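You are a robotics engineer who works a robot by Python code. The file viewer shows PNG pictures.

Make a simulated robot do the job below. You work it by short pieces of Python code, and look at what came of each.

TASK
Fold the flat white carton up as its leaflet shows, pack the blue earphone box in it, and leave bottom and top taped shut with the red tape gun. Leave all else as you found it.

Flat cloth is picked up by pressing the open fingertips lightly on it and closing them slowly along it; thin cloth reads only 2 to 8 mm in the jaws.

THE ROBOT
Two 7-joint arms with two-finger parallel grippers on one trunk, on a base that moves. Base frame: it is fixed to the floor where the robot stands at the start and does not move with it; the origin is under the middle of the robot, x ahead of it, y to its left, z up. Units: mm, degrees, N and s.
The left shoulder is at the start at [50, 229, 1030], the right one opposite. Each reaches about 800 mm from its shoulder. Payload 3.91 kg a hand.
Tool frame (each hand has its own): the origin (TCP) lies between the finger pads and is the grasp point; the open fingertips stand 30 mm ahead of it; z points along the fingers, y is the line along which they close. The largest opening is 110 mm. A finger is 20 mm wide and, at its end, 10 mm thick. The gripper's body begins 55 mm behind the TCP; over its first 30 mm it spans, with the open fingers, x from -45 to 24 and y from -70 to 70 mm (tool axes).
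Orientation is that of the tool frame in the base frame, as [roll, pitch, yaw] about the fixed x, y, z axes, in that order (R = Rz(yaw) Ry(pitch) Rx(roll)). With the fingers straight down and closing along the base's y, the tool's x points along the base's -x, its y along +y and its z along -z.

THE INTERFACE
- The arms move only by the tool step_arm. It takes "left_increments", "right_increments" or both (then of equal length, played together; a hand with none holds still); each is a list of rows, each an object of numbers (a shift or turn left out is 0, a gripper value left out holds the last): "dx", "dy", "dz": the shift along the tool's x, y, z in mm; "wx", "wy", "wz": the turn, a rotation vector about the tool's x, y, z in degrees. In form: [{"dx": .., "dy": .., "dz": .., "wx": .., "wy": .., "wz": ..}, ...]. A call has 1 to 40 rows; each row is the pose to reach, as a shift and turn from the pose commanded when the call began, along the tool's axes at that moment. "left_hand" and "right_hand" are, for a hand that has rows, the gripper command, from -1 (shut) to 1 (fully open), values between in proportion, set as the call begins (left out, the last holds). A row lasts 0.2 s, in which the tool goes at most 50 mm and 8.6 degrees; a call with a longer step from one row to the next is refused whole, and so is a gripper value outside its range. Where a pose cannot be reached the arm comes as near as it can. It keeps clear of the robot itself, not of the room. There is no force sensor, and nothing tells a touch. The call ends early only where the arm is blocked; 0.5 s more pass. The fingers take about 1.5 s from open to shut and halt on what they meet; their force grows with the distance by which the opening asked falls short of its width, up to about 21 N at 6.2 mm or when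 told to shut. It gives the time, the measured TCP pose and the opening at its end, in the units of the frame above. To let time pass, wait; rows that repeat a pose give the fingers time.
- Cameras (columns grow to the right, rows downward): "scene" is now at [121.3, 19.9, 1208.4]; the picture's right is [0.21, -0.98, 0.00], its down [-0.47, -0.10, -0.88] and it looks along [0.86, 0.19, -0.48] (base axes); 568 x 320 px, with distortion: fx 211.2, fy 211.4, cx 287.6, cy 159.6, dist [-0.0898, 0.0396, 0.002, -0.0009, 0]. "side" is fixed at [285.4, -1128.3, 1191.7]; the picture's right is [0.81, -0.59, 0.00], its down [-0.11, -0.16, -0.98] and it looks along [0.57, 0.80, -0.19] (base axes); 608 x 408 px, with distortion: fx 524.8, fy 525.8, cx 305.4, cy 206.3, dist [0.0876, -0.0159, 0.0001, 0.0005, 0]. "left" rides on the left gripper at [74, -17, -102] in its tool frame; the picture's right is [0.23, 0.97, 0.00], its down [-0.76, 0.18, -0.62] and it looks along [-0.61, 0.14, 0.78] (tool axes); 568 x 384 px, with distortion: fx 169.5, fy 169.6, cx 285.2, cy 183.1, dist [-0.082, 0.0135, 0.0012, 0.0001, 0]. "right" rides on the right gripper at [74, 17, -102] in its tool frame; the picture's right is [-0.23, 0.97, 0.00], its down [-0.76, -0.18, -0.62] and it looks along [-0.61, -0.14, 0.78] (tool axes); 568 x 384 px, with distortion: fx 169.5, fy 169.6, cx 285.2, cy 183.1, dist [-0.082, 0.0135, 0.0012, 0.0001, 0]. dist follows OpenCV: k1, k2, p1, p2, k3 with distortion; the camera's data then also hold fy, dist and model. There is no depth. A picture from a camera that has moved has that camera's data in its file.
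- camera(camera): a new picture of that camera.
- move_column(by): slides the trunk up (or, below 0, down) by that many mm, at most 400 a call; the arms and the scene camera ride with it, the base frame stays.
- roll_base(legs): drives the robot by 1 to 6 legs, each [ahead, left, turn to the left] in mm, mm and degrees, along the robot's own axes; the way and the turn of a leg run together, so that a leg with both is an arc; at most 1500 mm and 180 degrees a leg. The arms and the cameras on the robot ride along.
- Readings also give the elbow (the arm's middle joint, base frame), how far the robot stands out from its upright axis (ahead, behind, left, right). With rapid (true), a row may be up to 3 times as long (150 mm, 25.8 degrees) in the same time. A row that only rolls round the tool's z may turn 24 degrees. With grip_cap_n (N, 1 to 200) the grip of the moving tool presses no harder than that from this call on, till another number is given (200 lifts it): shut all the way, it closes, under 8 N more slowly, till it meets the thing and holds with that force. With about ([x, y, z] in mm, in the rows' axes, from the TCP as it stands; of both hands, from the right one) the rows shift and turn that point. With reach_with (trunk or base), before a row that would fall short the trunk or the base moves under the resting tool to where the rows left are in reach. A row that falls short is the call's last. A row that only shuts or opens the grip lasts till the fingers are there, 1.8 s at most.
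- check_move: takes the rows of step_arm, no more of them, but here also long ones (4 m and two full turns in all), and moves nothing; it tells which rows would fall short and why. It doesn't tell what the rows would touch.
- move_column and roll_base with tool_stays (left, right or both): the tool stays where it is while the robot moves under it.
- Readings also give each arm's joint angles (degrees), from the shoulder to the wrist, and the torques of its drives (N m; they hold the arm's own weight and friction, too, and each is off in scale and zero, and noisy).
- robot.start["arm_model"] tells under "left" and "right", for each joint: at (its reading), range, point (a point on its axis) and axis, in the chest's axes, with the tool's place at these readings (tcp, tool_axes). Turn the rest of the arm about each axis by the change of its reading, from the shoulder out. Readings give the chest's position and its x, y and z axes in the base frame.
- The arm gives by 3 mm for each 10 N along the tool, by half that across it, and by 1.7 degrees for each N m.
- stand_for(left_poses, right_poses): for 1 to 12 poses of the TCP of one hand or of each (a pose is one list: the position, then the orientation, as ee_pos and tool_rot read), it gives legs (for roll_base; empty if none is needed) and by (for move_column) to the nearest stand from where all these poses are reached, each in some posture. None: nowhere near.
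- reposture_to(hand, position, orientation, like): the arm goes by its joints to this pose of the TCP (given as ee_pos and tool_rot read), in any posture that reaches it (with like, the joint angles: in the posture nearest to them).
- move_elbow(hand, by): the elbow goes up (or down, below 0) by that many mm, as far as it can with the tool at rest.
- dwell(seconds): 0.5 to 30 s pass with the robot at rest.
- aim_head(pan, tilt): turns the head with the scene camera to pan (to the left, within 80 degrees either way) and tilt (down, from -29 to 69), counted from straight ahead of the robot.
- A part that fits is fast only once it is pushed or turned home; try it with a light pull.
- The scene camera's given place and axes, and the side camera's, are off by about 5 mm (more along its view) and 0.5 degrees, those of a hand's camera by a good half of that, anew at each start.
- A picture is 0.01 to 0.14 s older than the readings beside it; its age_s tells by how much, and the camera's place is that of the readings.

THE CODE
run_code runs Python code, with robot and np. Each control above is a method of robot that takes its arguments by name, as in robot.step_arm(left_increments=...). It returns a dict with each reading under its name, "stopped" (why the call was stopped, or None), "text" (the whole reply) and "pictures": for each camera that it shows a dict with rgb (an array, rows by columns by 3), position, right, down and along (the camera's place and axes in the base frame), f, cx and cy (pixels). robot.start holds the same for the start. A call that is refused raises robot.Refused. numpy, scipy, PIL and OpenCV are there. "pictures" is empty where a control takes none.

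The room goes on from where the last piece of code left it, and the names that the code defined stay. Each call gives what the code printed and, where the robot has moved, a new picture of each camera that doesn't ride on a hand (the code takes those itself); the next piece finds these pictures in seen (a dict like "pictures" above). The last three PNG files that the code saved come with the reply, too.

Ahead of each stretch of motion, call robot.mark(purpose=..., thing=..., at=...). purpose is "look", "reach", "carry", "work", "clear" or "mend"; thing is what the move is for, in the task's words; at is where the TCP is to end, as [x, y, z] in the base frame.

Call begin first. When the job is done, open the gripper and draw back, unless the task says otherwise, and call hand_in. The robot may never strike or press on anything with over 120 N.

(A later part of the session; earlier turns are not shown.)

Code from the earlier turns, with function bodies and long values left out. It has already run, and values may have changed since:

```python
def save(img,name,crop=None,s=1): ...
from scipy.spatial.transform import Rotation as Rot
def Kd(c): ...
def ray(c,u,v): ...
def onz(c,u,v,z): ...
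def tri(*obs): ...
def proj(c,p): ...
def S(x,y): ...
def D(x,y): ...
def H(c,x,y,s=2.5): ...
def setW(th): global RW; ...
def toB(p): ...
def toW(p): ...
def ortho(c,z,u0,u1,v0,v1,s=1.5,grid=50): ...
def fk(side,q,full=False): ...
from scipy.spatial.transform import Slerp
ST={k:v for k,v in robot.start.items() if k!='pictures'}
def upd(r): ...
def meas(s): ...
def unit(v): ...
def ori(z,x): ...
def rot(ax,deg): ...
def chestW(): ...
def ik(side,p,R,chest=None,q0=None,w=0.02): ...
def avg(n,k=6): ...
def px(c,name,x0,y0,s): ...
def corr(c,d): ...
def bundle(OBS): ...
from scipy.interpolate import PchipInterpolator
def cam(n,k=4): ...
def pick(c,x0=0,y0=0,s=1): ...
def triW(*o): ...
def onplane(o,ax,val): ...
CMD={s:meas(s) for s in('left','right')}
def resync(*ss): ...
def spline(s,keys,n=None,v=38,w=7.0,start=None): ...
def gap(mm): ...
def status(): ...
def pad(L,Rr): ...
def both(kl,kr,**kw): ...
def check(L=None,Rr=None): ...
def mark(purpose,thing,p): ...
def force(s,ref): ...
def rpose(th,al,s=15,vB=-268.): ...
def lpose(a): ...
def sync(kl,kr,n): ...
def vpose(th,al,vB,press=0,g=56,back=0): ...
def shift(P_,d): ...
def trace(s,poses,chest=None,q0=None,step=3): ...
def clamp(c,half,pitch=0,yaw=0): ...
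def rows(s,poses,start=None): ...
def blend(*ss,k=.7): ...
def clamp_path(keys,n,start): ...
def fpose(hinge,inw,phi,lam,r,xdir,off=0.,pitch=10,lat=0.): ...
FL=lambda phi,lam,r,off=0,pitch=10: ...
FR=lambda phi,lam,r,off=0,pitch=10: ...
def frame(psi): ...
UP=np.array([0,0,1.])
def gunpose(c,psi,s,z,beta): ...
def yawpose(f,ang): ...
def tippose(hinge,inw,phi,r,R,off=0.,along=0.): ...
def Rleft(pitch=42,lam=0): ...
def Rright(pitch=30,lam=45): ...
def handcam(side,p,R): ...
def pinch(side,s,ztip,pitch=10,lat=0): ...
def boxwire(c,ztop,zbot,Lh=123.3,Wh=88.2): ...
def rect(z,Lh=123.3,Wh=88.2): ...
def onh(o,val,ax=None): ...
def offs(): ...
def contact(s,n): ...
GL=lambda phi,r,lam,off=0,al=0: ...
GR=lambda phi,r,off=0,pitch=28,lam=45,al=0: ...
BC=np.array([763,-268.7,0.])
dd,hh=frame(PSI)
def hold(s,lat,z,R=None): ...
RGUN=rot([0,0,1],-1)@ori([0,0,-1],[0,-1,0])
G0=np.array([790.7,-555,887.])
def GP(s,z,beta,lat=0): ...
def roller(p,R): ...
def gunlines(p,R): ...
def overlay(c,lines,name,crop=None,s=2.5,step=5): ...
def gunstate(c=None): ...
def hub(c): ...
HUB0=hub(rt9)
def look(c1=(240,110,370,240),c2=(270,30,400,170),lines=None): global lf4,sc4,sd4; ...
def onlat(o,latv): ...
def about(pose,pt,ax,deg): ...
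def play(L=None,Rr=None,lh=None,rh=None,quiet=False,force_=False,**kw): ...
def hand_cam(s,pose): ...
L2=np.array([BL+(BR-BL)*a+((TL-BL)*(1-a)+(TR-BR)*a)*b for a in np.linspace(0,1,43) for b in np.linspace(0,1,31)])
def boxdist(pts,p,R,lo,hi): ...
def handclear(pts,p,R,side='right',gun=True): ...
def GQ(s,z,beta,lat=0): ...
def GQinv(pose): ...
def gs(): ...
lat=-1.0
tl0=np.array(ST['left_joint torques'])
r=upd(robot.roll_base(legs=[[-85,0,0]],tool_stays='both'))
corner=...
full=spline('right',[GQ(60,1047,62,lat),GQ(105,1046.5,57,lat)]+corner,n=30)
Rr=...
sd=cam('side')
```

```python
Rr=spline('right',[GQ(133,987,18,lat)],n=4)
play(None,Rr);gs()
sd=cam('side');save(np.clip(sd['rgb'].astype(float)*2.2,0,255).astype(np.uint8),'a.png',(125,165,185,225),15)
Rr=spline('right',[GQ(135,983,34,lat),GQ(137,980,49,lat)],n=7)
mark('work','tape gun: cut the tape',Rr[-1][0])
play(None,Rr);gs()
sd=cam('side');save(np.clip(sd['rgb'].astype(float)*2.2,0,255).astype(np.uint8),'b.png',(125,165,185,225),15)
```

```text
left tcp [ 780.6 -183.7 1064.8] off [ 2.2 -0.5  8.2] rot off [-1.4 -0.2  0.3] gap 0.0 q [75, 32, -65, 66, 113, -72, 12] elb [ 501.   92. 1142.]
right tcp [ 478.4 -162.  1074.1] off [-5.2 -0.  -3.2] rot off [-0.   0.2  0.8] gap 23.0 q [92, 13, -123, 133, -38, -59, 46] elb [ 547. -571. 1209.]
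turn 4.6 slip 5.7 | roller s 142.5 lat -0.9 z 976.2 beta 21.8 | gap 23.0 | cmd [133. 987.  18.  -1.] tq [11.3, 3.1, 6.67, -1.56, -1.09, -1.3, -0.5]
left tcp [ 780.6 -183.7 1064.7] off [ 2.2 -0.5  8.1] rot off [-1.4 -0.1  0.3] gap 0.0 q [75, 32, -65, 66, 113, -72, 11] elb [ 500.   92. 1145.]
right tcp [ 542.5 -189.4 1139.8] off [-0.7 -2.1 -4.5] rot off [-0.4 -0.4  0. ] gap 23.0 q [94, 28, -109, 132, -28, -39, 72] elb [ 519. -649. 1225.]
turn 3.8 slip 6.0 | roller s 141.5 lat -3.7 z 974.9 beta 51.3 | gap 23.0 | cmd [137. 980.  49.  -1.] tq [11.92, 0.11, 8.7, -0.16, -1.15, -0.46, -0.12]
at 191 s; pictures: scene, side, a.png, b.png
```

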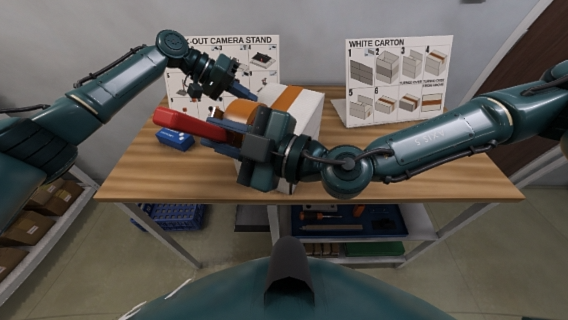

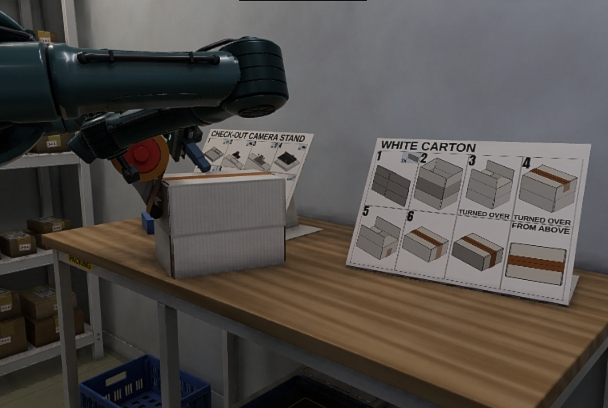

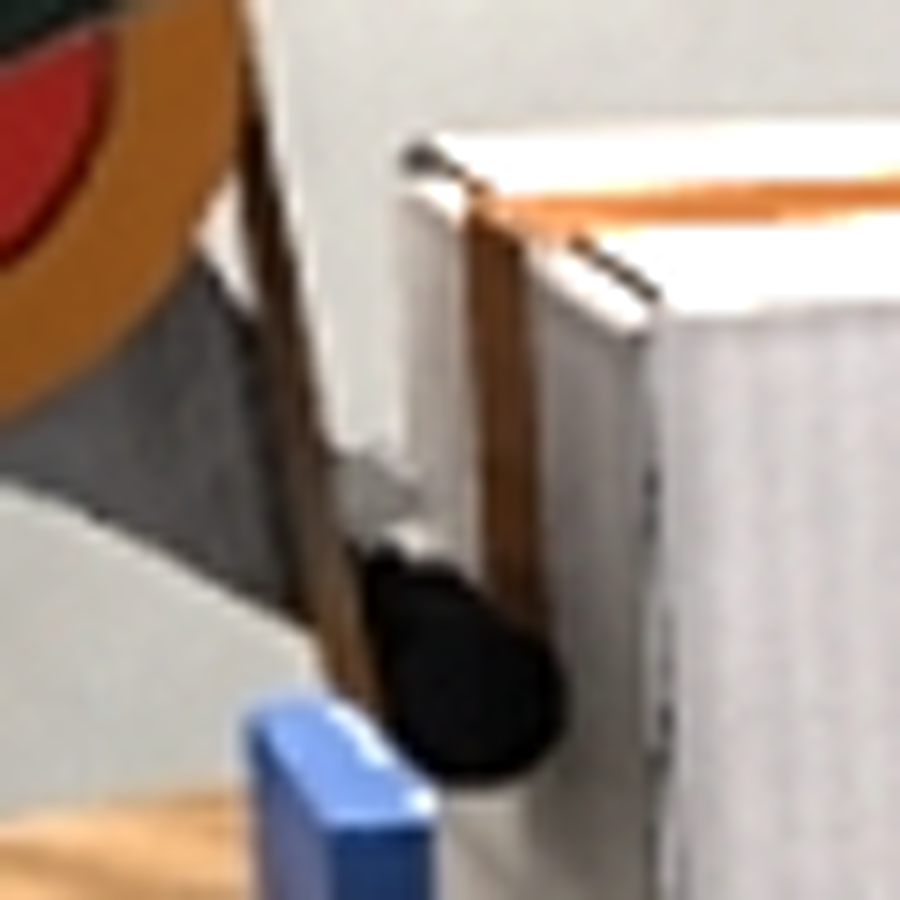

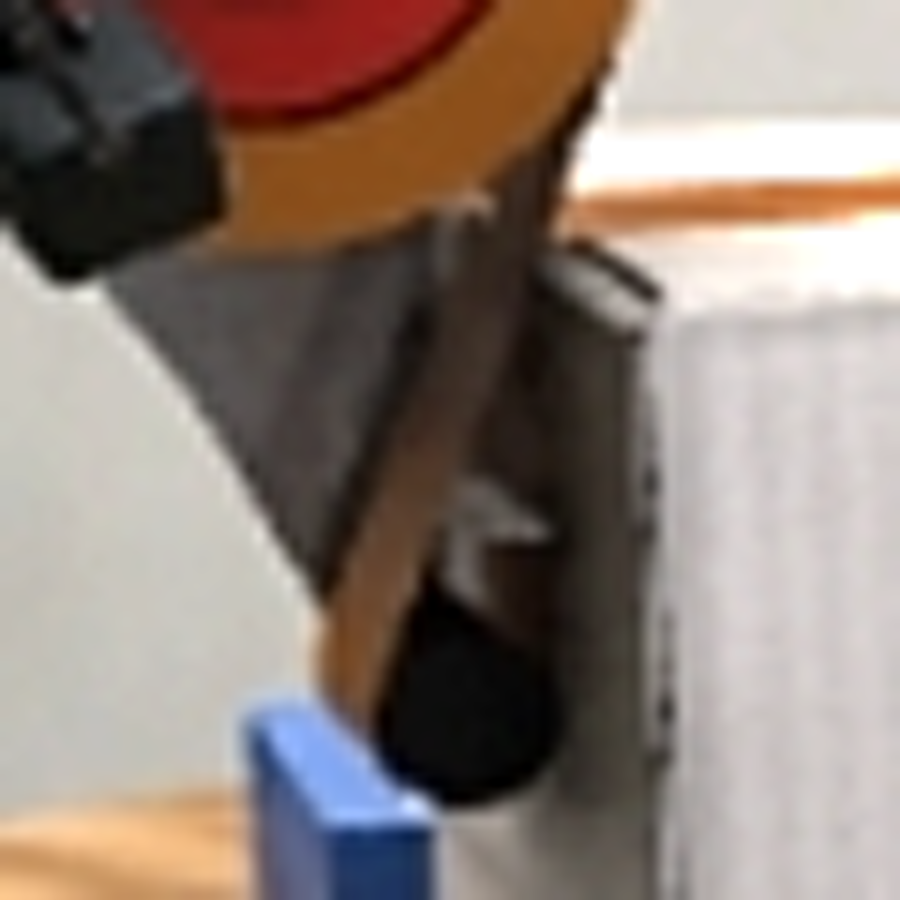

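```python
Rr=spline('right',[GQ(140,980,53,lat),GQ(162,992,55,lat)],n=5)
play(None,Rr);gs()
sd=cam('side');save(np.clip(sd['rgb'].astype(float)*2.2,0,255).astype(np.uint8),'b.png',(125,165,185,225),15)
```

```text
left tcp [ 780.6 -183.7 1064.8] off [ 2.2 -0.5  8.2] rot off [-1.4 -0.1  0.3] gap 0.0 q [75, 32, -65, 66, 113, -72, 11] elb [ 504.   91. 1144.]
right tcp [ 535.6 -184.6 1162.2] off [-0.6 -0.2 -3.6] rot off [-0.5 -0.7  0.1] gap 22.7 q [97, 28, -107, 133, -22, -40, 75] elb [ 519. -645. 1235.]
turn 3.6 slip 6.2 | roller s 165.9 lat -1.8 z 989.1 beta 56.8 | gap 22.7 | cmd [162. 992.  55.  -1.] tq [10.98, 0.85, 7.95, -0.05, -1.22, -0.3, -0.09]
at 192 s; pictures: scene, side, b.png
```

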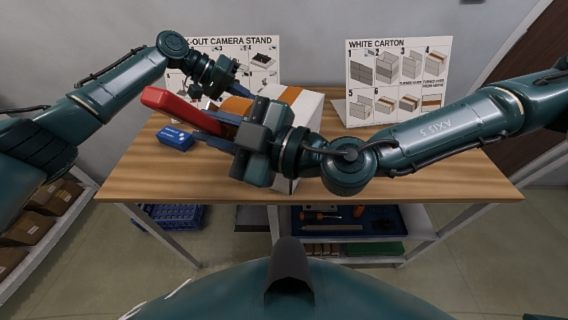

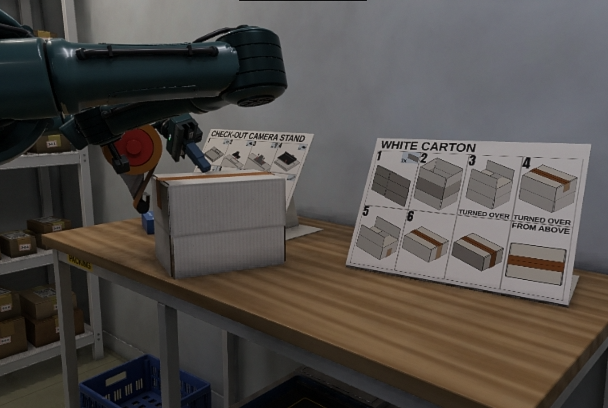

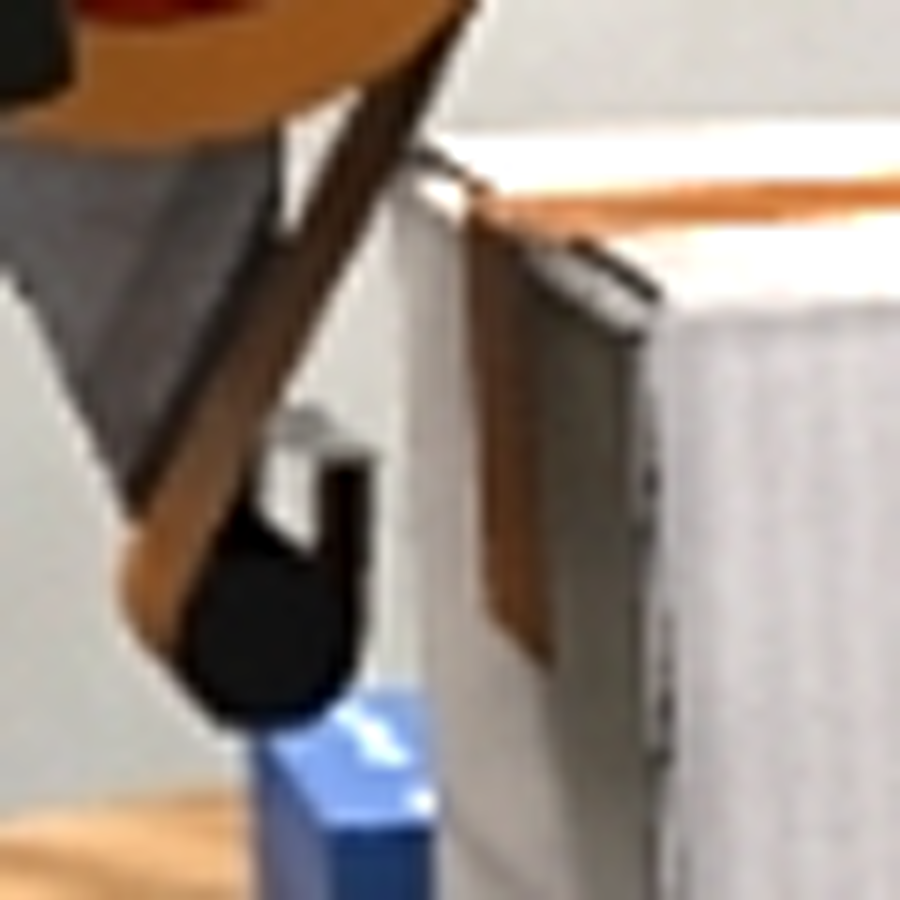

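```python
def cloud_box(c,psi,z0,z1,Lh=123.3,Wh=88.2,top=True,st=8):
    d,h=frame(psi);P=[]
    S=np.linspace(-Lh,Lh,int(2*Lh/st)+1);T=np.linspace(-Wh,Wh,int(2*Wh/st)+1);Z=np.linspace(z0,z1,int((z1-z0)/st)+2)
    for z in Z: P+=[(s,t,z) for s in S for t in(-Wh,Wh)]+[(s,t,z) for s in(-Lh,Lh) for t in T]
    if top: P+=[(s,t,z1) for s in S for t in T]
    P=np.array(P);return np.array([c[0],c[1],0])+P[:,:1]*d+P[:,1:2]*h+P[:,2:]*UP
L1=np.array([[938+150*b,v,850+265*b] for v in np.linspace(-262,158,43) for b in np.linspace(0,1,31)])
BLUE=cloud_box([832,99],23.5,850,889,26,57.5,st=6)
GUNPTS=np.array([[u,v,892] for u in(780,791,802) for v in np.arange(-571,-440,6)]+[[816.5+r*np.cos(t),-630+r*np.sin(t),910] for r in(0,20,40,54) for t in np.linspace(0,6.3,40)]+[[754+12*np.cos(t),-734+12*np.sin(t),905] for t in np.linspace(0,6.3,12)])
def parts_(side,g,gun):
    y0=17 if side=='right' else -17
    P={'rail':((-45,-72,-88),(26,72,-55)),'body':((-45,-66,-125),(32,66,-85)),'wrist':((-45,-45,-240),(45,45,-120)),'cam':((55,y0-20,-130),(100,y0+20,-88))}
    if g is not None: P.update({'f+':((-10,g/2,-55),(10,g/2+13,30)),'f-':((-10,-g/2-13,-55),(10,-g/2,30))})
    if gun: P.update({'roll':((28,-84,-22),(138,28,42)),'handle':((-115,-14,-5),(28,14,25)),'nose':((130,-15,-16),(200,45,42))})
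    return P
def clear(poses,side,obs,g=None,gun=False,table=True):
    out={}
    P=parts_(side,g,gun)
    for i,(p,R) in enumerate(poses):
        for k,(lo,hi) in P.items():
            for nm,pts in obs.items():
                d=boxdist(pts,p,R,lo,hi)
                if d<out.get(nm,(1e9,))[0]: out[nm]=(round(d),k,i)
            if table:
                C=p+np.array([[x,y,z] for x in(lo[0],hi[0]) for y in(lo[1],hi[1]) for z in(lo[2],hi[2])])@R.T
                C=C[C[:,0]>595]
                if len(C) and C[:,2].min()-850<out.get('table',(1e9,))[0]: out['table']=(round(C[:,2].min()-850),k,i)
    print(side,out);return out
GAPF=90;PIN=GAPF/2+6;WH=88.2
def flip_pose(c,psi=0,rho=0,tau=0,pen=0):
    """c: point of the clamp axis; rho: roll (flaps swing to the far side and up); tau: tilt in the carton's frame"""
    out=[];M=rot([0,1,0],-rho);t=np.radians(tau)
    for sg in(1,-1):
        R=M@ori([0,-sg*np.cos(t),-np.sin(t)],[0,sg*np.sin(t),-np.cos(t)])
        pin=np.array([-sg*PIN,sg*(WH+4-pen),0]);mv=rot([0,0,1],-psi)@pin-pin
        p=np.array(c,float)+np.array([0,sg*(WH+4+7*abs(np.sin(t))-pen),0])+mv-R@np.array([0,0,26.])
        out.append((p,R))
    return out
print(rot([0,1,0],-90)@[0,0,-1])
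ch=np.array([265,-268,1207.5]);ql=np.array(ST['left_joint angles'],float);qr=np.array(ST['right_joint angles'],float)
for a in[((761,-268,965),22.5,0,8,0),((752,-268,965),0,0,8,5),((752,-262,1060),0,30,5,5),((752,-255,1060),0,90,0,5),((752,-250,1030),0,140,-8,5),((750,-243,924),0,180,-20,5),((750,-243,924),25,180,-20,3)]:
    pl,pr=flip_pose(*a);ql,e1,e2,el=ik('left',*pl,chest=ch,q0=ql,w=.01);qr,e3,e4,er=ik('right',*pr,chest=ch,q0=qr,w=.01)
    print(a,'\n  L',pl[0].round(0),ql,e1,e2,el,'\n  R',pr[0].round(0),qr,e3,e4,er)
    clear([pl],'left',{'blue':BLUE,'L1':L1});clear([pr],'right',{'gun':GUNPTS,'L2':L2})
```

```text
[ 1.00000000e+00  0.00000000e+00 -2.22044605e-16]
((761, -268, 965), 22.5, 0, 8, 0) 
  L [ 800. -137.  969.] [ 37.  26. -25.  64. 116. -82. -85.] 0.0 0.0 [502.  87. 994.] 
  R [ 722. -399.  969.] [ 47.  52. -67.  88. -26.  56.  79.] 0.0 0.0 [ 469. -731. 1073.]
left {'blue': (39, 'cam', 0), 'L1': (107, 'rail', 0), 'table': (32, 'cam', 0)}
right {'gun': (41, 'wrist', 0), 'L2': (150, 'rail', 0), 'table': (32, 'cam', 0)}
((752, -268, 965), 0, 0, 8, 5) 
  L [ 752. -154.  969.] [ 27.  26. -20.  81. 112. -78. -79.] 0.0 0.0 [459.  92. 965.] 
  R [ 752. -382.  969.] [ 50.  46. -68.  80. -27.  57.  81.] 0.0 0.0 [ 495. -708. 1067.]
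left {'blue': (62, 'wrist', 0), 'L1': (149, 'rail', 0), 'table': (32, 'cam', 0)}
right {'gun': (25, 'cam', 0), 'L2': (127, 'body', 0), 'table': (32, 'cam', 0)}
((752, -262, 1060), 0, 30, 5, 5) 
  L [ 751. -148. 1062.] [ 29.  27. -13.  91. 112. -77. -95.] 0.0 0.0 [466.  97. 973.] 
  R [ 751. -376. 1062.] [ 51.  50. -59.  92. -30.  52.  64.] 0.0 0.0 [ 487. -723. 1082.]
left {'blue': (105, 'cam', 0), 'L1': (187, 'cam', 0), 'table': (114, 'cam', 0)}
right {'gun': (73, 'cam', 0), 'L2': (160, 'cam', 0), 'table': (114, 'cam', 0)}
((752, -255, 1060), 0, 90, 0, 5) 
  L [ 752. -142. 1060.] [  28.   18.   -4.   87.  108.  -88. -156.] 0.0 0.0 [470.  55. 955.] 
  R [ 752. -368. 1060.] [ 42.  42. -44.  88. -38.  60.   7.] 0.0 0.0 [ 485. -694. 1038.]
left {'blue': (125, 'body', 0), 'L1': (160, 'cam', 0), 'table': (138, 'rail', 0)}
right {'gun': (96, 'rail', 0), 'L2': (132, 'cam', 0), 'table': (138, 'rail', 0)}
((752, -250, 1030), 0, 140, -8, 5) 
  L [ 754. -136. 1033.] [  23.   19.   -3.   98.   99.  -92. -168.] 41.5 33.2 [448.  62. 945.] 
  R [ 754. -364. 1033.] [ 43.  38. -43.  83. -46.  69. -40.] 0.0 0.0 [ 498. -676. 1031.]
left {'blue': (98, 'body', 0), 'L1': (172, 'rail', 0), 'table': (108, 'rail', 0)}
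right {'gun': (68, 'rail', 0), 'L2': (148, 'body', 0), 'table': (108, 'rail', 0)}
((750, -243, 924), 0, 180, -20, 5) 
  L [ 750. -129.  933.] [  76.   49. -108.   81.   -8.   51. -112.] 0.0 0.0 [ 525.  182. 1148.] 
  R [ 750. -357.  933.] [ 37.  36. -45.  83. -64.  63. -79.] 0.0 0.0 [ 481. -669. 1009.]
left {'blue': (57, 'body', 0), 'L1': (130, 'rail', 0), 'table': (59, 'rail', 0)}
right {'gun': (24, 'rail', 0), 'L2': (119, 'rail', 0), 'table': (59, 'rail', 0)}
((750, -243, 924), 25, 180, -20, 3) 
  L [ 792. -114.  933.] [  65.   44.  -87.   67.  -24.   61. -103.] 0.0 0.0 [ 529.  162. 1107.] 
  R [ 708. -372.  933.] [ 30.  43. -43.  93. -63.  60. -78.] 0.0 0.0 [ 446. -699. 1011.]
left {'blue': (47, 'body', 0), 'L1': (93, 'rail', 0), 'table': (59, 'rail', 0)}
right {'gun': (18, 'rail', 0), 'L2': (149, 'rail', 0), 'table': (59, 'rail', 0)}
at 192 s; pictures: none, as the robot has not moved
```

```python
_fp=flip_pose
def flip_pose(c,psi=0,rho=0,tau=0,pen=0):
    l,r=_fp(c,psi,rho,tau,pen);return (l[0],l[1]@rot([0,0,1],180)),r
ql=np.array(ST['left_joint angles'],float)
for a in[((761,-268,965),22.5,0,8,0),((752,-268,965),0,0,8,5),((752,-262,1060),0,30,5,5),((752,-255,1060),0,90,0,5),((752,-250,1030),0,140,-10,5),((750,-243,924),0,180,-22,5),((750,-243,924),25,180,-22,3)]:
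    pl,pr=flip_pose(*a);ql,e1,e2,el=ik('left',*pl,chest=ch,q0=ql,w=.01)
    print(a,'\n  L',pl[0].round(0),ql,e1,e2,el)
    clear([pl],'left',{'blue':BLUE,'L1':L1})
BOX=cloud_box(BC+dd*2,22.5,850,1040)
ang,sl,_,_=gs()
RH=RGUN@rot([0,0,1],-ang);GH=np.array(G0,float)-RGUN[:,0]*sl
def mixR(A,B,t): return Slerp([0,1],Rot.from_matrix([A,B]))(t).as_matrix()
K1=GQ(158,1062,58,-25);K2=GQ(95,1095,64,-105)
keysR=[K1,K2,(np.array([725,-450,1190.]),mixR(K2[1],RH,.5)),(np.array([785,-540,1060.]),mixR(K2[1],RH,.93)),(GH+[0,0,85],RH),(GH+[0,0,12],RH)]
Rr=spline('right',keysR);print(len(Rr));check(None,Rr);trace('right',Rr,q0=ST['right_joint angles'])
clear(Rr,'right',{'box':BOX,'L2':L2},22,True)
pl,pr=flip_pose((761,-268,965),22.5,0,8,0)
PL0=(pl[0]+[-80,-20+55,15],pl[1])
Ll=spline('left',[shift(CMD['left'],[-8,12,35]),(np.array([740,-110,1090.]),mixR(CMD['left'][1],PL0[1],.45)),PL0],n=len(Rr));check(Ll,Rr);trace('left',Ll,q0=ST['left_joint angles'])
clear(Ll[3:],'left',{'box':BOX,'L1':L1,'blue':BLUE},90)
```

```text
((761, -268, 965), 22.5, 0, 8, 0) 
  L [ 800. -137.  969.] [ 39.  29. -32.  64. 122. -78.  93.] 0.0 0.0 [ 504.  102. 1005.]
left {'blue': (58, 'wrist', 0), 'L1': (98, 'rail', 0), 'table': (82, 'rail', 0)}
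((752, -268, 965), 0, 0, 8, 5) 
  L [ 752. -154.  969.] [ 28.  28. -23.  81. 115. -76. 100.] 0.0 0.0 [460. 102. 972.]
left {'blue': (62, 'wrist', 0), 'L1': (140, 'rail', 0), 'table': (82, 'rail', 0)}
((752, -262, 1060), 0, 30, 5, 5) 
  L [ 751. -148. 1062.] [ 29.  29. -15.  92. 114. -75.  84.] 0.0 0.0 [466. 105. 977.]
left {'blue': (140, 'wrist', 0), 'L1': (196, 'rail', 0), 'table': (141, 'rail', 0)}
((752, -255, 1060), 0, 90, 0, 5) 
  L [ 752. -142. 1060.] [ 28.  22.  -8.  87. 113. -83.  22.] 0.0 0.0 [469.  76. 963.]
left {'blue': (122, 'body', 0), 'L1': (191, 'rail', 0), 'table': (138, 'rail', 0)}
((752, -250, 1030), 0, 140, -10, 5) 
  L [ 755. -136. 1033.] [ 34.  27. -17.  80. 115. -88. -32.] 0.0 0.0 [488.  96. 987.]
left {'blue': (106, 'wrist', 0), 'L1': (168, 'rail', 0), 'table': (118, 'cam', 0)}
((750, -243, 924), 0, 180, -22, 5) 
  L [ 750. -129.  934.] [ 28.  31. -23.  82. 103. -79. -76.] 0.0 0.0 [458. 113. 978.]
left {'blue': (43, 'cam', 0), 'L1': (141, 'rail', 0), 'table': (24, 'cam', 0)}
((750, -243, 924), 25, 180, -22, 3) 
  L [ 792. -114.  934.] [ 37.  28. -25.  68. 104. -83. -82.] 0.0 0.0 [494. 100. 996.]
left {'blue': (8, 'cam', 0), 'L1': (104, 'rail', 0), 'table': (24, 'cam', 0)}
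turn 3.6 slip 6.1 | roller s 166.0 lat -1.8 z 989.1 beta 56.8 | gap 22.7 | cmd [162. 992.  55.  -1.] tq [10.98, 0.85, 7.95, -0.05, -1.22, -0.3, -0.09]
26
every row is in reach
right 0 [ 536. -186. 1179.] [ 89.  30. -96. 134. -11. -37.  62.] 0.0 0.0 [ 514. -656. 1203.]
right 3 [ 544. -232. 1254.] [ 98.  41. -88. 137.  11. -29.  57.] 0.0 0.0 [ 479. -707. 1246.]
right 6 [ 586. -323. 1279.] [ 116.   59. -102.  132.   31.   -4.   48.] 0.0 0.0 [ 395. -774. 1281.]
right 9 [ 646. -383. 1255.] [ 134.   57. -122.  116.  -26.   23.  109.] 0.0 0.0 [ 373. -769. 1329.]
right 12 [ 709. -433. 1207.] [ 114.   54. -101.   97.  -51.   50.  122.] 0.0 0.0 [ 418. -757. 1286.]
right 15 [ 749. -483. 1158.] [106.  47. -94.  82. -63.  70. 120.] 0.0 0.0 [ 453. -731. 1269.]
right 18 [ 778. -528. 1095.] [101.  39. -96.  67. -73.  82. 115.] 0.0 0.0 [ 485. -697. 1256.]
right 21 [ 790. -547. 1009.] [ 93.  32. -98.  59. -83.  84. 113.] 0.0 0.0 [ 508. -667. 1220.]
right 24 [ 791. -549.  910.] [ 81.  28. -95.  52. -90.  78. 111.] 0.0 0.0 [ 514. -648. 1164.]
right 25 [ 791. -549.  899.] [ 80.  28. -95.  51. -91.  77. 110.] 0.0 0.0 [ 514. -645. 1158.]
right {'box': (0, 'nose', 0), 'L2': (41, 'roll', 25), 'table': (7, 'roll', 25)}
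every row is in reach
left 0 [ 776. -180. 1067.] [ 71.  31. -58.  68. 106. -76.  14.] 0.0 0.0 [ 500.   87. 1132.]
left 3 [ 763. -158. 1092.] [ 71.  34. -54.  69. 109. -81.  22.] 0.0 0.0 [ 493.  101. 1136.]
left 6 [ 754. -136. 1091.] [ 69.  36. -51.  67. 114. -85.  31.] 0.0 0.0 [ 486.  109. 1129.]
left 9 [ 746. -118. 1091.] [ 67.  37. -48.  65. 117. -89.  42.] 0.0 0.0 [ 480.  113. 1120.]
left 12 [ 739. -109. 1090.] [ 63.  36. -43.  64. 119. -91.  53.] 0.0 0.0 [ 474.  114. 1107.]
left 15 [ 733. -106. 1079.] [ 58.  36. -38.  64. 120. -92.  65.] 0.0 0.0 [ 465.  112. 1086.]
left 18 [ 728. -104. 1056.] [ 51.  35. -32.  65. 120. -91.  76.] 0.0 0.0 [ 452.  108. 1060.]
left 21 [ 724. -102. 1024.] [ 45.  33. -26.  64. 119. -90.  85.] 0.0 0.0 [ 437.  100. 1033.]
left 24 [ 720. -102.  988.] [ 38.  30. -21.  63. 118. -88.  93.] 0.0 0.0 [ 421.   90. 1008.]
left 25 [ 720. -102.  984.] [ 38.  30. -21.  62. 118. -88.  94.] 0.0 0.0 [ 419.   88. 1006.]
left {'box': (9, 'f+', 21), 'L1': (175, 'rail', 22), 'blue': (72, 'body', 22), 'table': (97, 'rail', 22)}
at 192 s; pictures: scene, side
```

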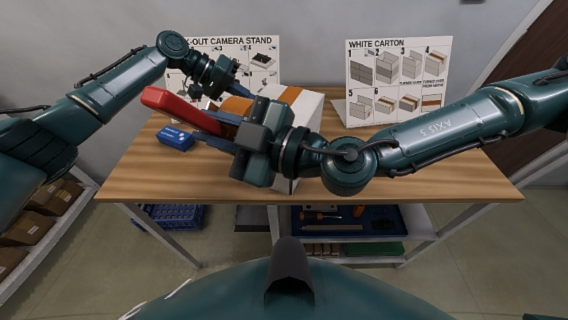

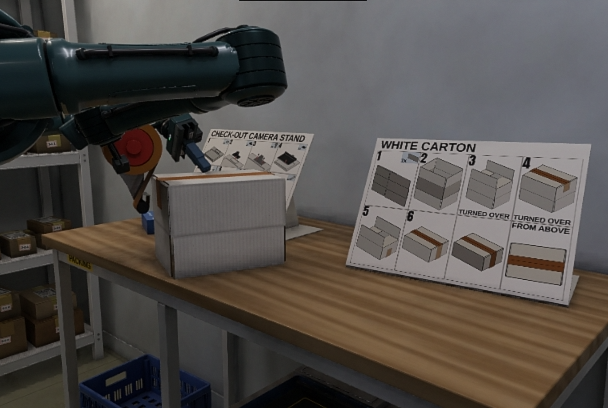

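```python
PL0=(pl[0]+[-80,52,15],pl[1]) if False else (flip_pose((761,-268,965),22.5,0,8,0)[0][0]+[-80,52,15],flip_pose((761,-268,965),22.5,0,8,0)[0][1])
Ll=spline('left',[shift(CMD['left'],[-8,12,35]),(np.array([740,-100,1090.]),mixR(CMD['left'][1],PL0[1],.45)),PL0],n=len(Rr))
clear(Rr[2:],'right',{'box':BOX},22,True);clear(Ll[3:],'left',{'box':BOX},0)
mark('carry','tape gun back to its place',GH)
play(Ll,Rr);gs()
sd=cam('side');sc=cam('scene')
save(sd['rgb'],'a.png',(250,150,450,300),5)
overlay(sc,rect(1036),'b.png',(190,60,420,220),4,step=8)
```

```text
right {'box': (22, 'nose', 0), 'table': (7, 'roll', 23)}
left {'box': (21, 'f+', 0), 'table': (97, 'rail', 22)}
left tcp [721.2 -87.1 985.5] off [ 1.  -2.5  1.9] rot off [-1.1  0.3  0.2] gap 0.0 q [48, 42, -49, 61, 143, -79, 85] elb [ 425.  135. 1053.]
right tcp [ 794.4 -549.5  901. ] off [ 3.6 -0.6  2. ] rot off [-0.4 -0.7  0.4] gap 21.8 q [93, 24, -126, 51, -65, 65, 108] elb [ 526. -632. 1207.]
turn 1.6 slip 7.2 | roller s -188.0 lat -429.8 z 891.9 beta -0.9 | gap 21.8 | cmd [-319.1  861.5    1.  -237. ] tq [17.44, -0.36, 5.01, -3.58, -0.14, 0.1, 0.09]
at 199 s; pictures: scene, side, a.png, b.png
```

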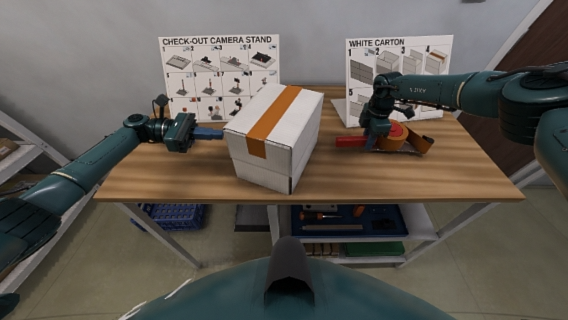

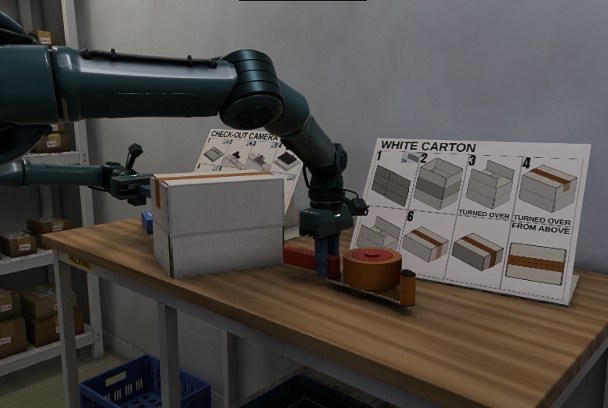

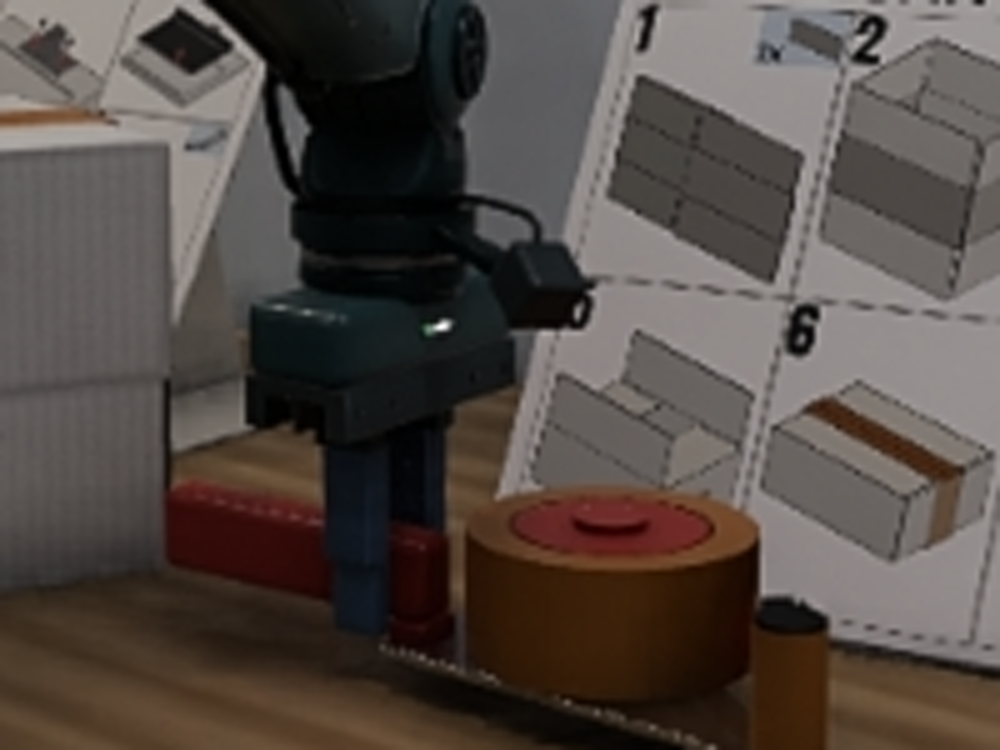

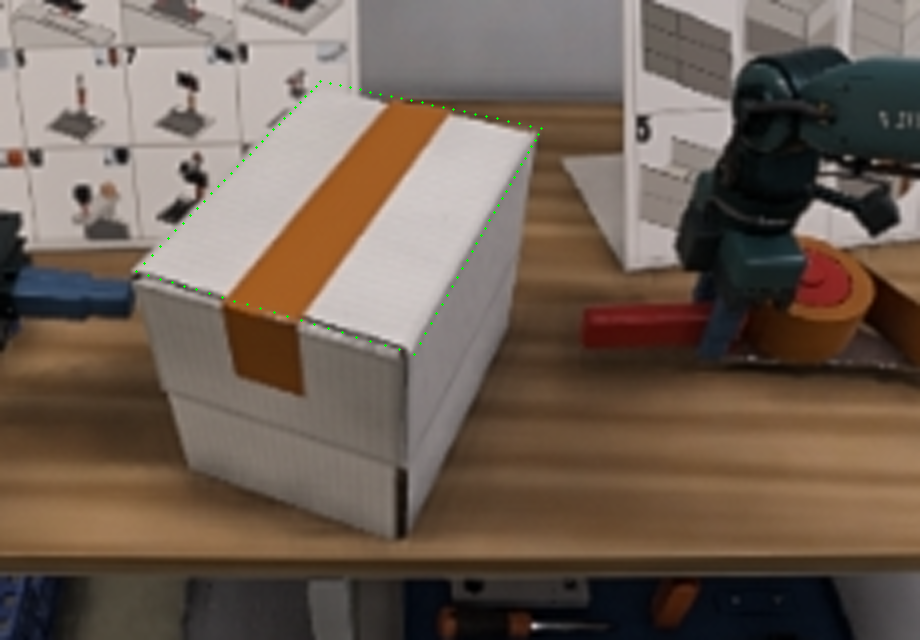

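```python
resync('left','right');CMD['right']=(CMD['right'][0]+[0,0,.8],CMD['right'][1])
RH=RGUN@rot([0,0,1],-1.5);GH=np.array(G0,float)-RGUN[:,0]*7.0
play(None,spline('right',[(GH+[0,0,.5],RH)],n=3))
mark('clear','tape gun',GH+[0,0,90])
play([CMD['left']],[CMD['right']],lh=90,rh=56)
rc=cam('right');print(hub(rc),HUB0);save(rc['rgb'],'c.png',None,1.5)
pl,pr=flip_pose((761,-268,965),22.5,0,8,0)
PR0=(pr[0]+[-80,-30,12],pr[1])
Rr=spline('right',[(GH+[0,0,55],RH),(np.array([740,-505,1005.]),mixR(RH,PR0[1],.4)),PR0]);print(len(Rr))
check(None,Rr);clear(Rr[3:],'right',{'box':BOX,'gun':GUNPTS,'L2':L2},90)
```

```text
left tcp [720.8 -86.8 985.5] off [-0.3  0.3  0. ] rot off [-0.1 -0.  -0.1] gap 0.0 q [48, 42, -49, 61, 143, -79, 85] elb [ 425.  135. 1053.]
right tcp [ 790.3 -547.9  887.5] off [-0.6  0.1  0. ] rot off [-0.   0.1  0.1] gap 21.8 q [91, 23, -126, 50, -65, 64, 110] elb [ 528. -626. 1202.]
left tcp [720.7 -86.9 985.8] off [-0.5  0.2  0.3] rot off [ 0.1  0.  -0.1] gap 90.5 q [48, 42, -49, 61, 143, -79, 85] elb [ 425.  135. 1053.]
right tcp [ 791.6 -547.3  887.1] off [ 0.8  0.8 -0.4] rot off [-0.   0.1  0.1] gap 55.7 q [91, 23, -126, 50, -65, 64, 110] elb [ 526. -625. 1200.]
[ 84.65 -28.64   0.59] [ 77.28 -27.24   0.62]
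17
every row is in reach
right {'box': (56, 'f-', 13), 'gun': (41, 'f-', 0), 'L2': (102, 'f-', 0), 'table': (44, 'cam', 13)}
at 201 s; pictures: scene, side, c.png
```

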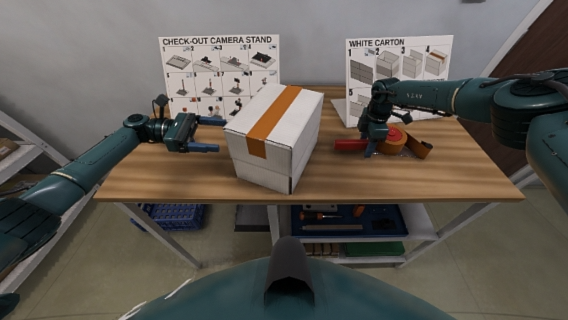

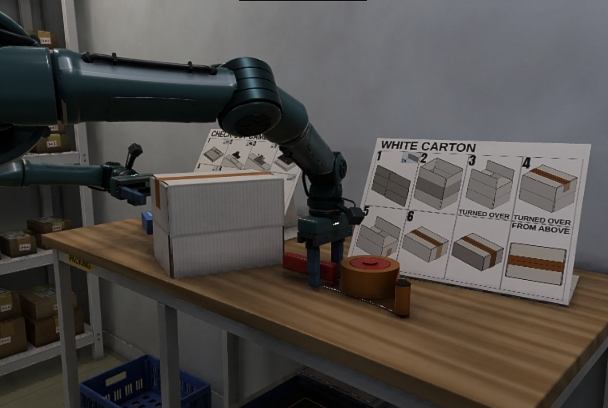

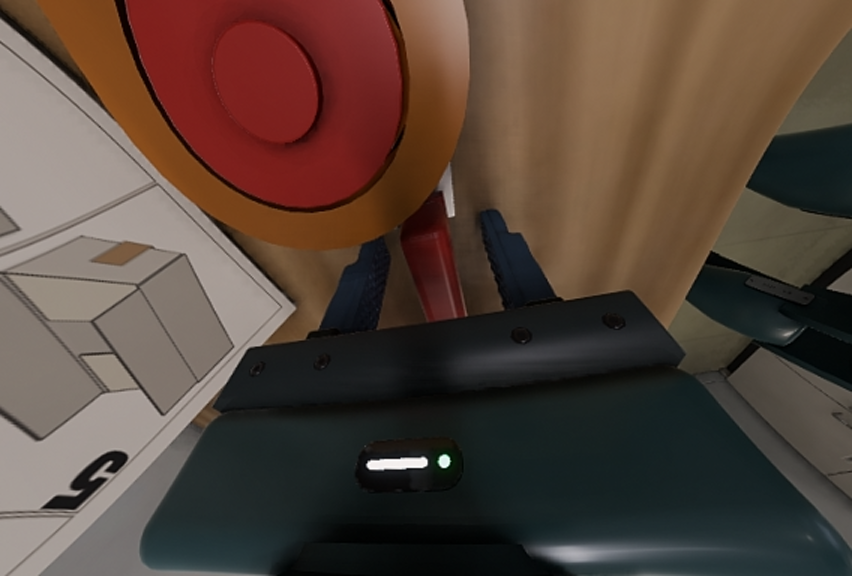

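```python
mark('reach','white carton',pr[0])
play(None,Rr,rh=90)
r=upd(robot.roll_base(legs=[[80,0,0]]));print(r['stopped']);resync('left','right');status();print(chestW()[0])
sd=cam('side');sc=cam('scene');lf=cam('left');rc=cam('right')
overlay(sd,rect(1036),'a.png',(130,130,350,300),4.5,step=8)
overlay(sc,rect(1036),'b.png',(170,70,400,240),4,step=8)
overlay(lf,rect(1036),'c.png',(0,0,568,384),1.8,step=8)
```

```text
left tcp [720.7 -87.  985.7] off [-0.5  0.1  0.2] rot off [0.1 0.  0. ] gap 90.5 q [48, 42, -49, 61, 143, -79, 85] elb [ 425.  135. 1053.]
right tcp [ 642.6 -428.7  978.5] off [ 0.8  0.7 -2.1] rot off [ 0.   0.4 -0.3] gap 89.9 q [63, 56, -88, 89, -10, 54, 70] elb [ 406. -764. 1122.]
None
left tcp [802.7 -87.8 985. ] off [0. 0. 0.] rot off [0. 0. 0.] gap 90.5 q [48, 42, -49, 61, 143, -79, 85] elb [ 507.  138. 1052.]
right tcp [ 722.7 -428.2  979.2] off [0. 0. 0.] rot off [0. 0. 0.] gap 89.9 q [63, 56, -89, 89, -10, 54, 70] elb [ 484. -764. 1121.]
[ 268.2285729  -287.37342027 1205.8       ]
at 206 s; pictures: scene, side, a.png, b.png, c.png
```

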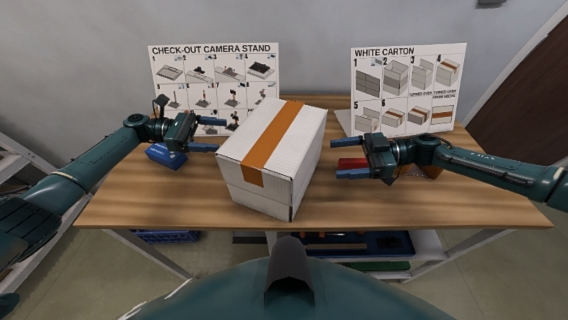

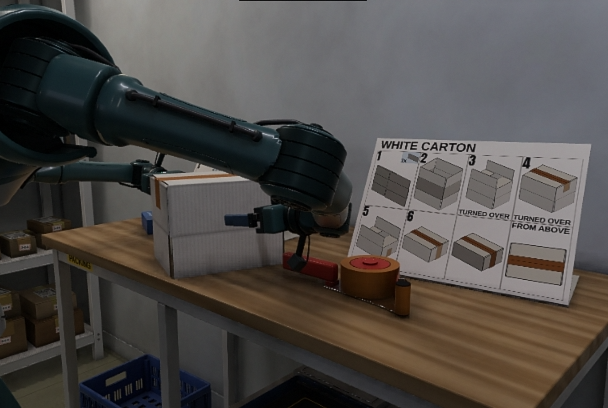

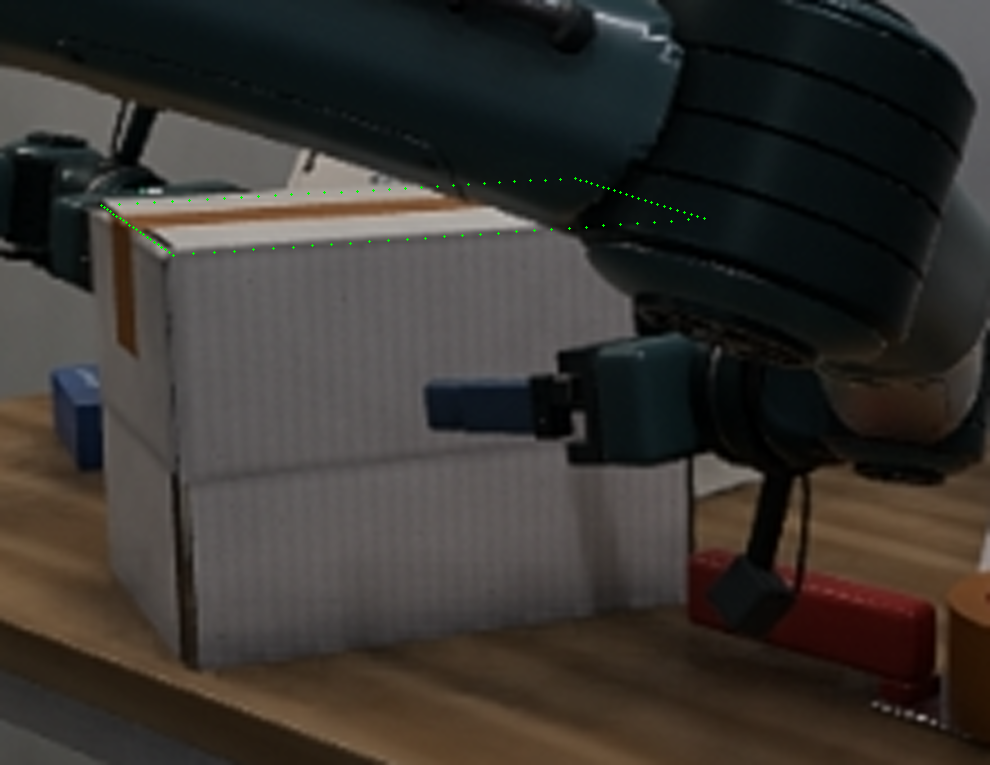

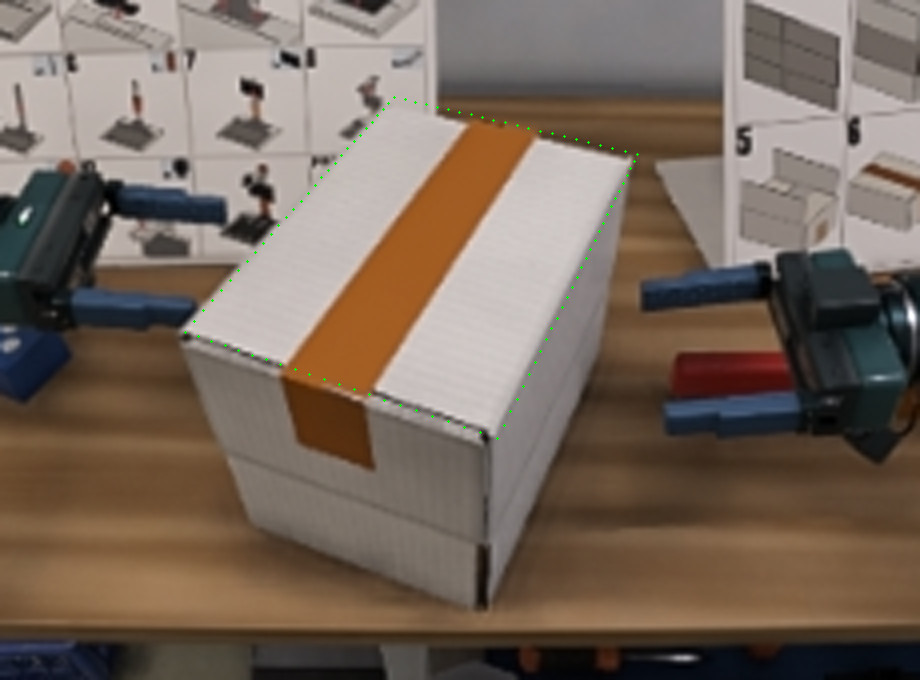

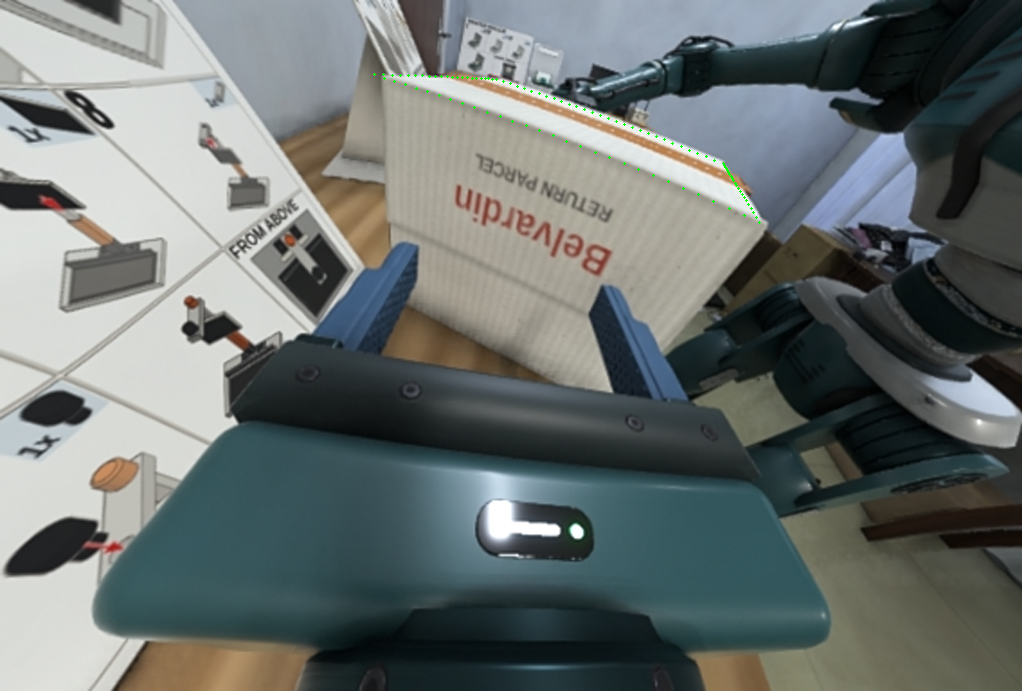

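```python
k=pick(sc,170,70,4)
Cn=np.array([onplane(k(*x),2,1037) for x in[(180,336),(491,438),(631,160),(392,104)]]);print(Cn)
c0=Cn.mean(0);e=(Cn[0]+Cn[1]-Cn[2]-Cn[3])/2;print(c0,np.degrees(np.arctan2(e[1],-e[0])),np.linalg.norm(e),np.linalg.norm((Cn[0]+Cn[3]-Cn[1]-Cn[2])/2))
k=pick(lf,0,0,1.8);print([onplane(k(*x),2,1037) for x in[(385,78),(765,225)]],[onh(k(*x),88.2) for x in[(385,78),(765,225),(389,220)]])
def flip_path(keys,n,start):
    K=np.array([start]+keys,float);t=np.r_[0,np.cumsum(n)];V=PchipInterpolator(t,K)(np.arange(1,t[-1]+1))
    P_=[flip_pose(x[:3],*x[3:]) for x in V];return [p[0] for p in P_],[p[1] for p in P_]
```

```text
[[ 679.9 -138.  1037. ]
 [ 614.3 -298.8 1037. ]
 [ 833.7 -392.8 1037. ]
 [ 900.1 -235.1 1037. ]]
[ 757.    -266.175 1037.   ] 23.49522948290164 239.67027871640667 172.38492538502317
[array([ 899.7, -224.7, 1037. ]), array([ 685.8, -132.7, 1037. ])] [(np.float64(-113.9), np.float64(88.2), np.float64(1035.9)), (np.float64(126.7), np.float64(88.2), np.float64(1035.7)), (np.float64(-113.6), np.float64(88.2), np.float64(935.3))]
at 206 s; pictures: none, as the robot has not moved
```

```python
S0=(758,-266,966,23.5,0,8,-6)
pl,pr=flip_pose(S0[:3],*S0[3:])
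La,Ra=both([pl],[pr],v=22)
S1=(758,-266,966,23.5,0,8,2.0);S2=(755,-265,966,11,0,8,2.5);S3=(752,-264,966,0,0,8,3.0);S4=(752,-264,966,0,0,8,5)
Lb,Rb=flip_path([S1,S2,S3,S4],[2,3,3,2],S0)
tl=np.array(ST['left_joint torques']);tr=np.array(ST['right_joint torques'])
mark('work','white carton: square it between the hands',Rb[-1][0])
play(La+Lb,Ra+Rb);print(force('left',tl),force('right',tr))
sc=cam('scene');sd=cam('side')
BC=np.array([752,-264,0.]);PSI=0;dd,hh=frame(PSI)
overlay(sc,rect(1036),'b.png',(170,70,400,240),4,step=8);overlay(sd,rect(1036),'a.png',(130,130,350,300),4.5,step=8)
```

```text
left tcp [ 753.9 -144.1  970.1] off [1.9 6.  0.5] rot off [-0.   0.1  0.7] gap 90.2 q [38, 45, -48, 80, 140, -65, 88] elb [ 472.  150. 1037.]
right tcp [ 753.4 -382.7  968.6] off [ 1.4 -4.7 -1. ] rot off [-0.1 -0.1  0.5] gap 90.4 q [63, 46, -88, 82, -11, 52, 71] elb [ 524. -729. 1107.]
[ 4.7  9.3 -0.7] [ -7.3 -16.    1.1]
at 210 s; pictures: scene, side, b.png, a.png
```

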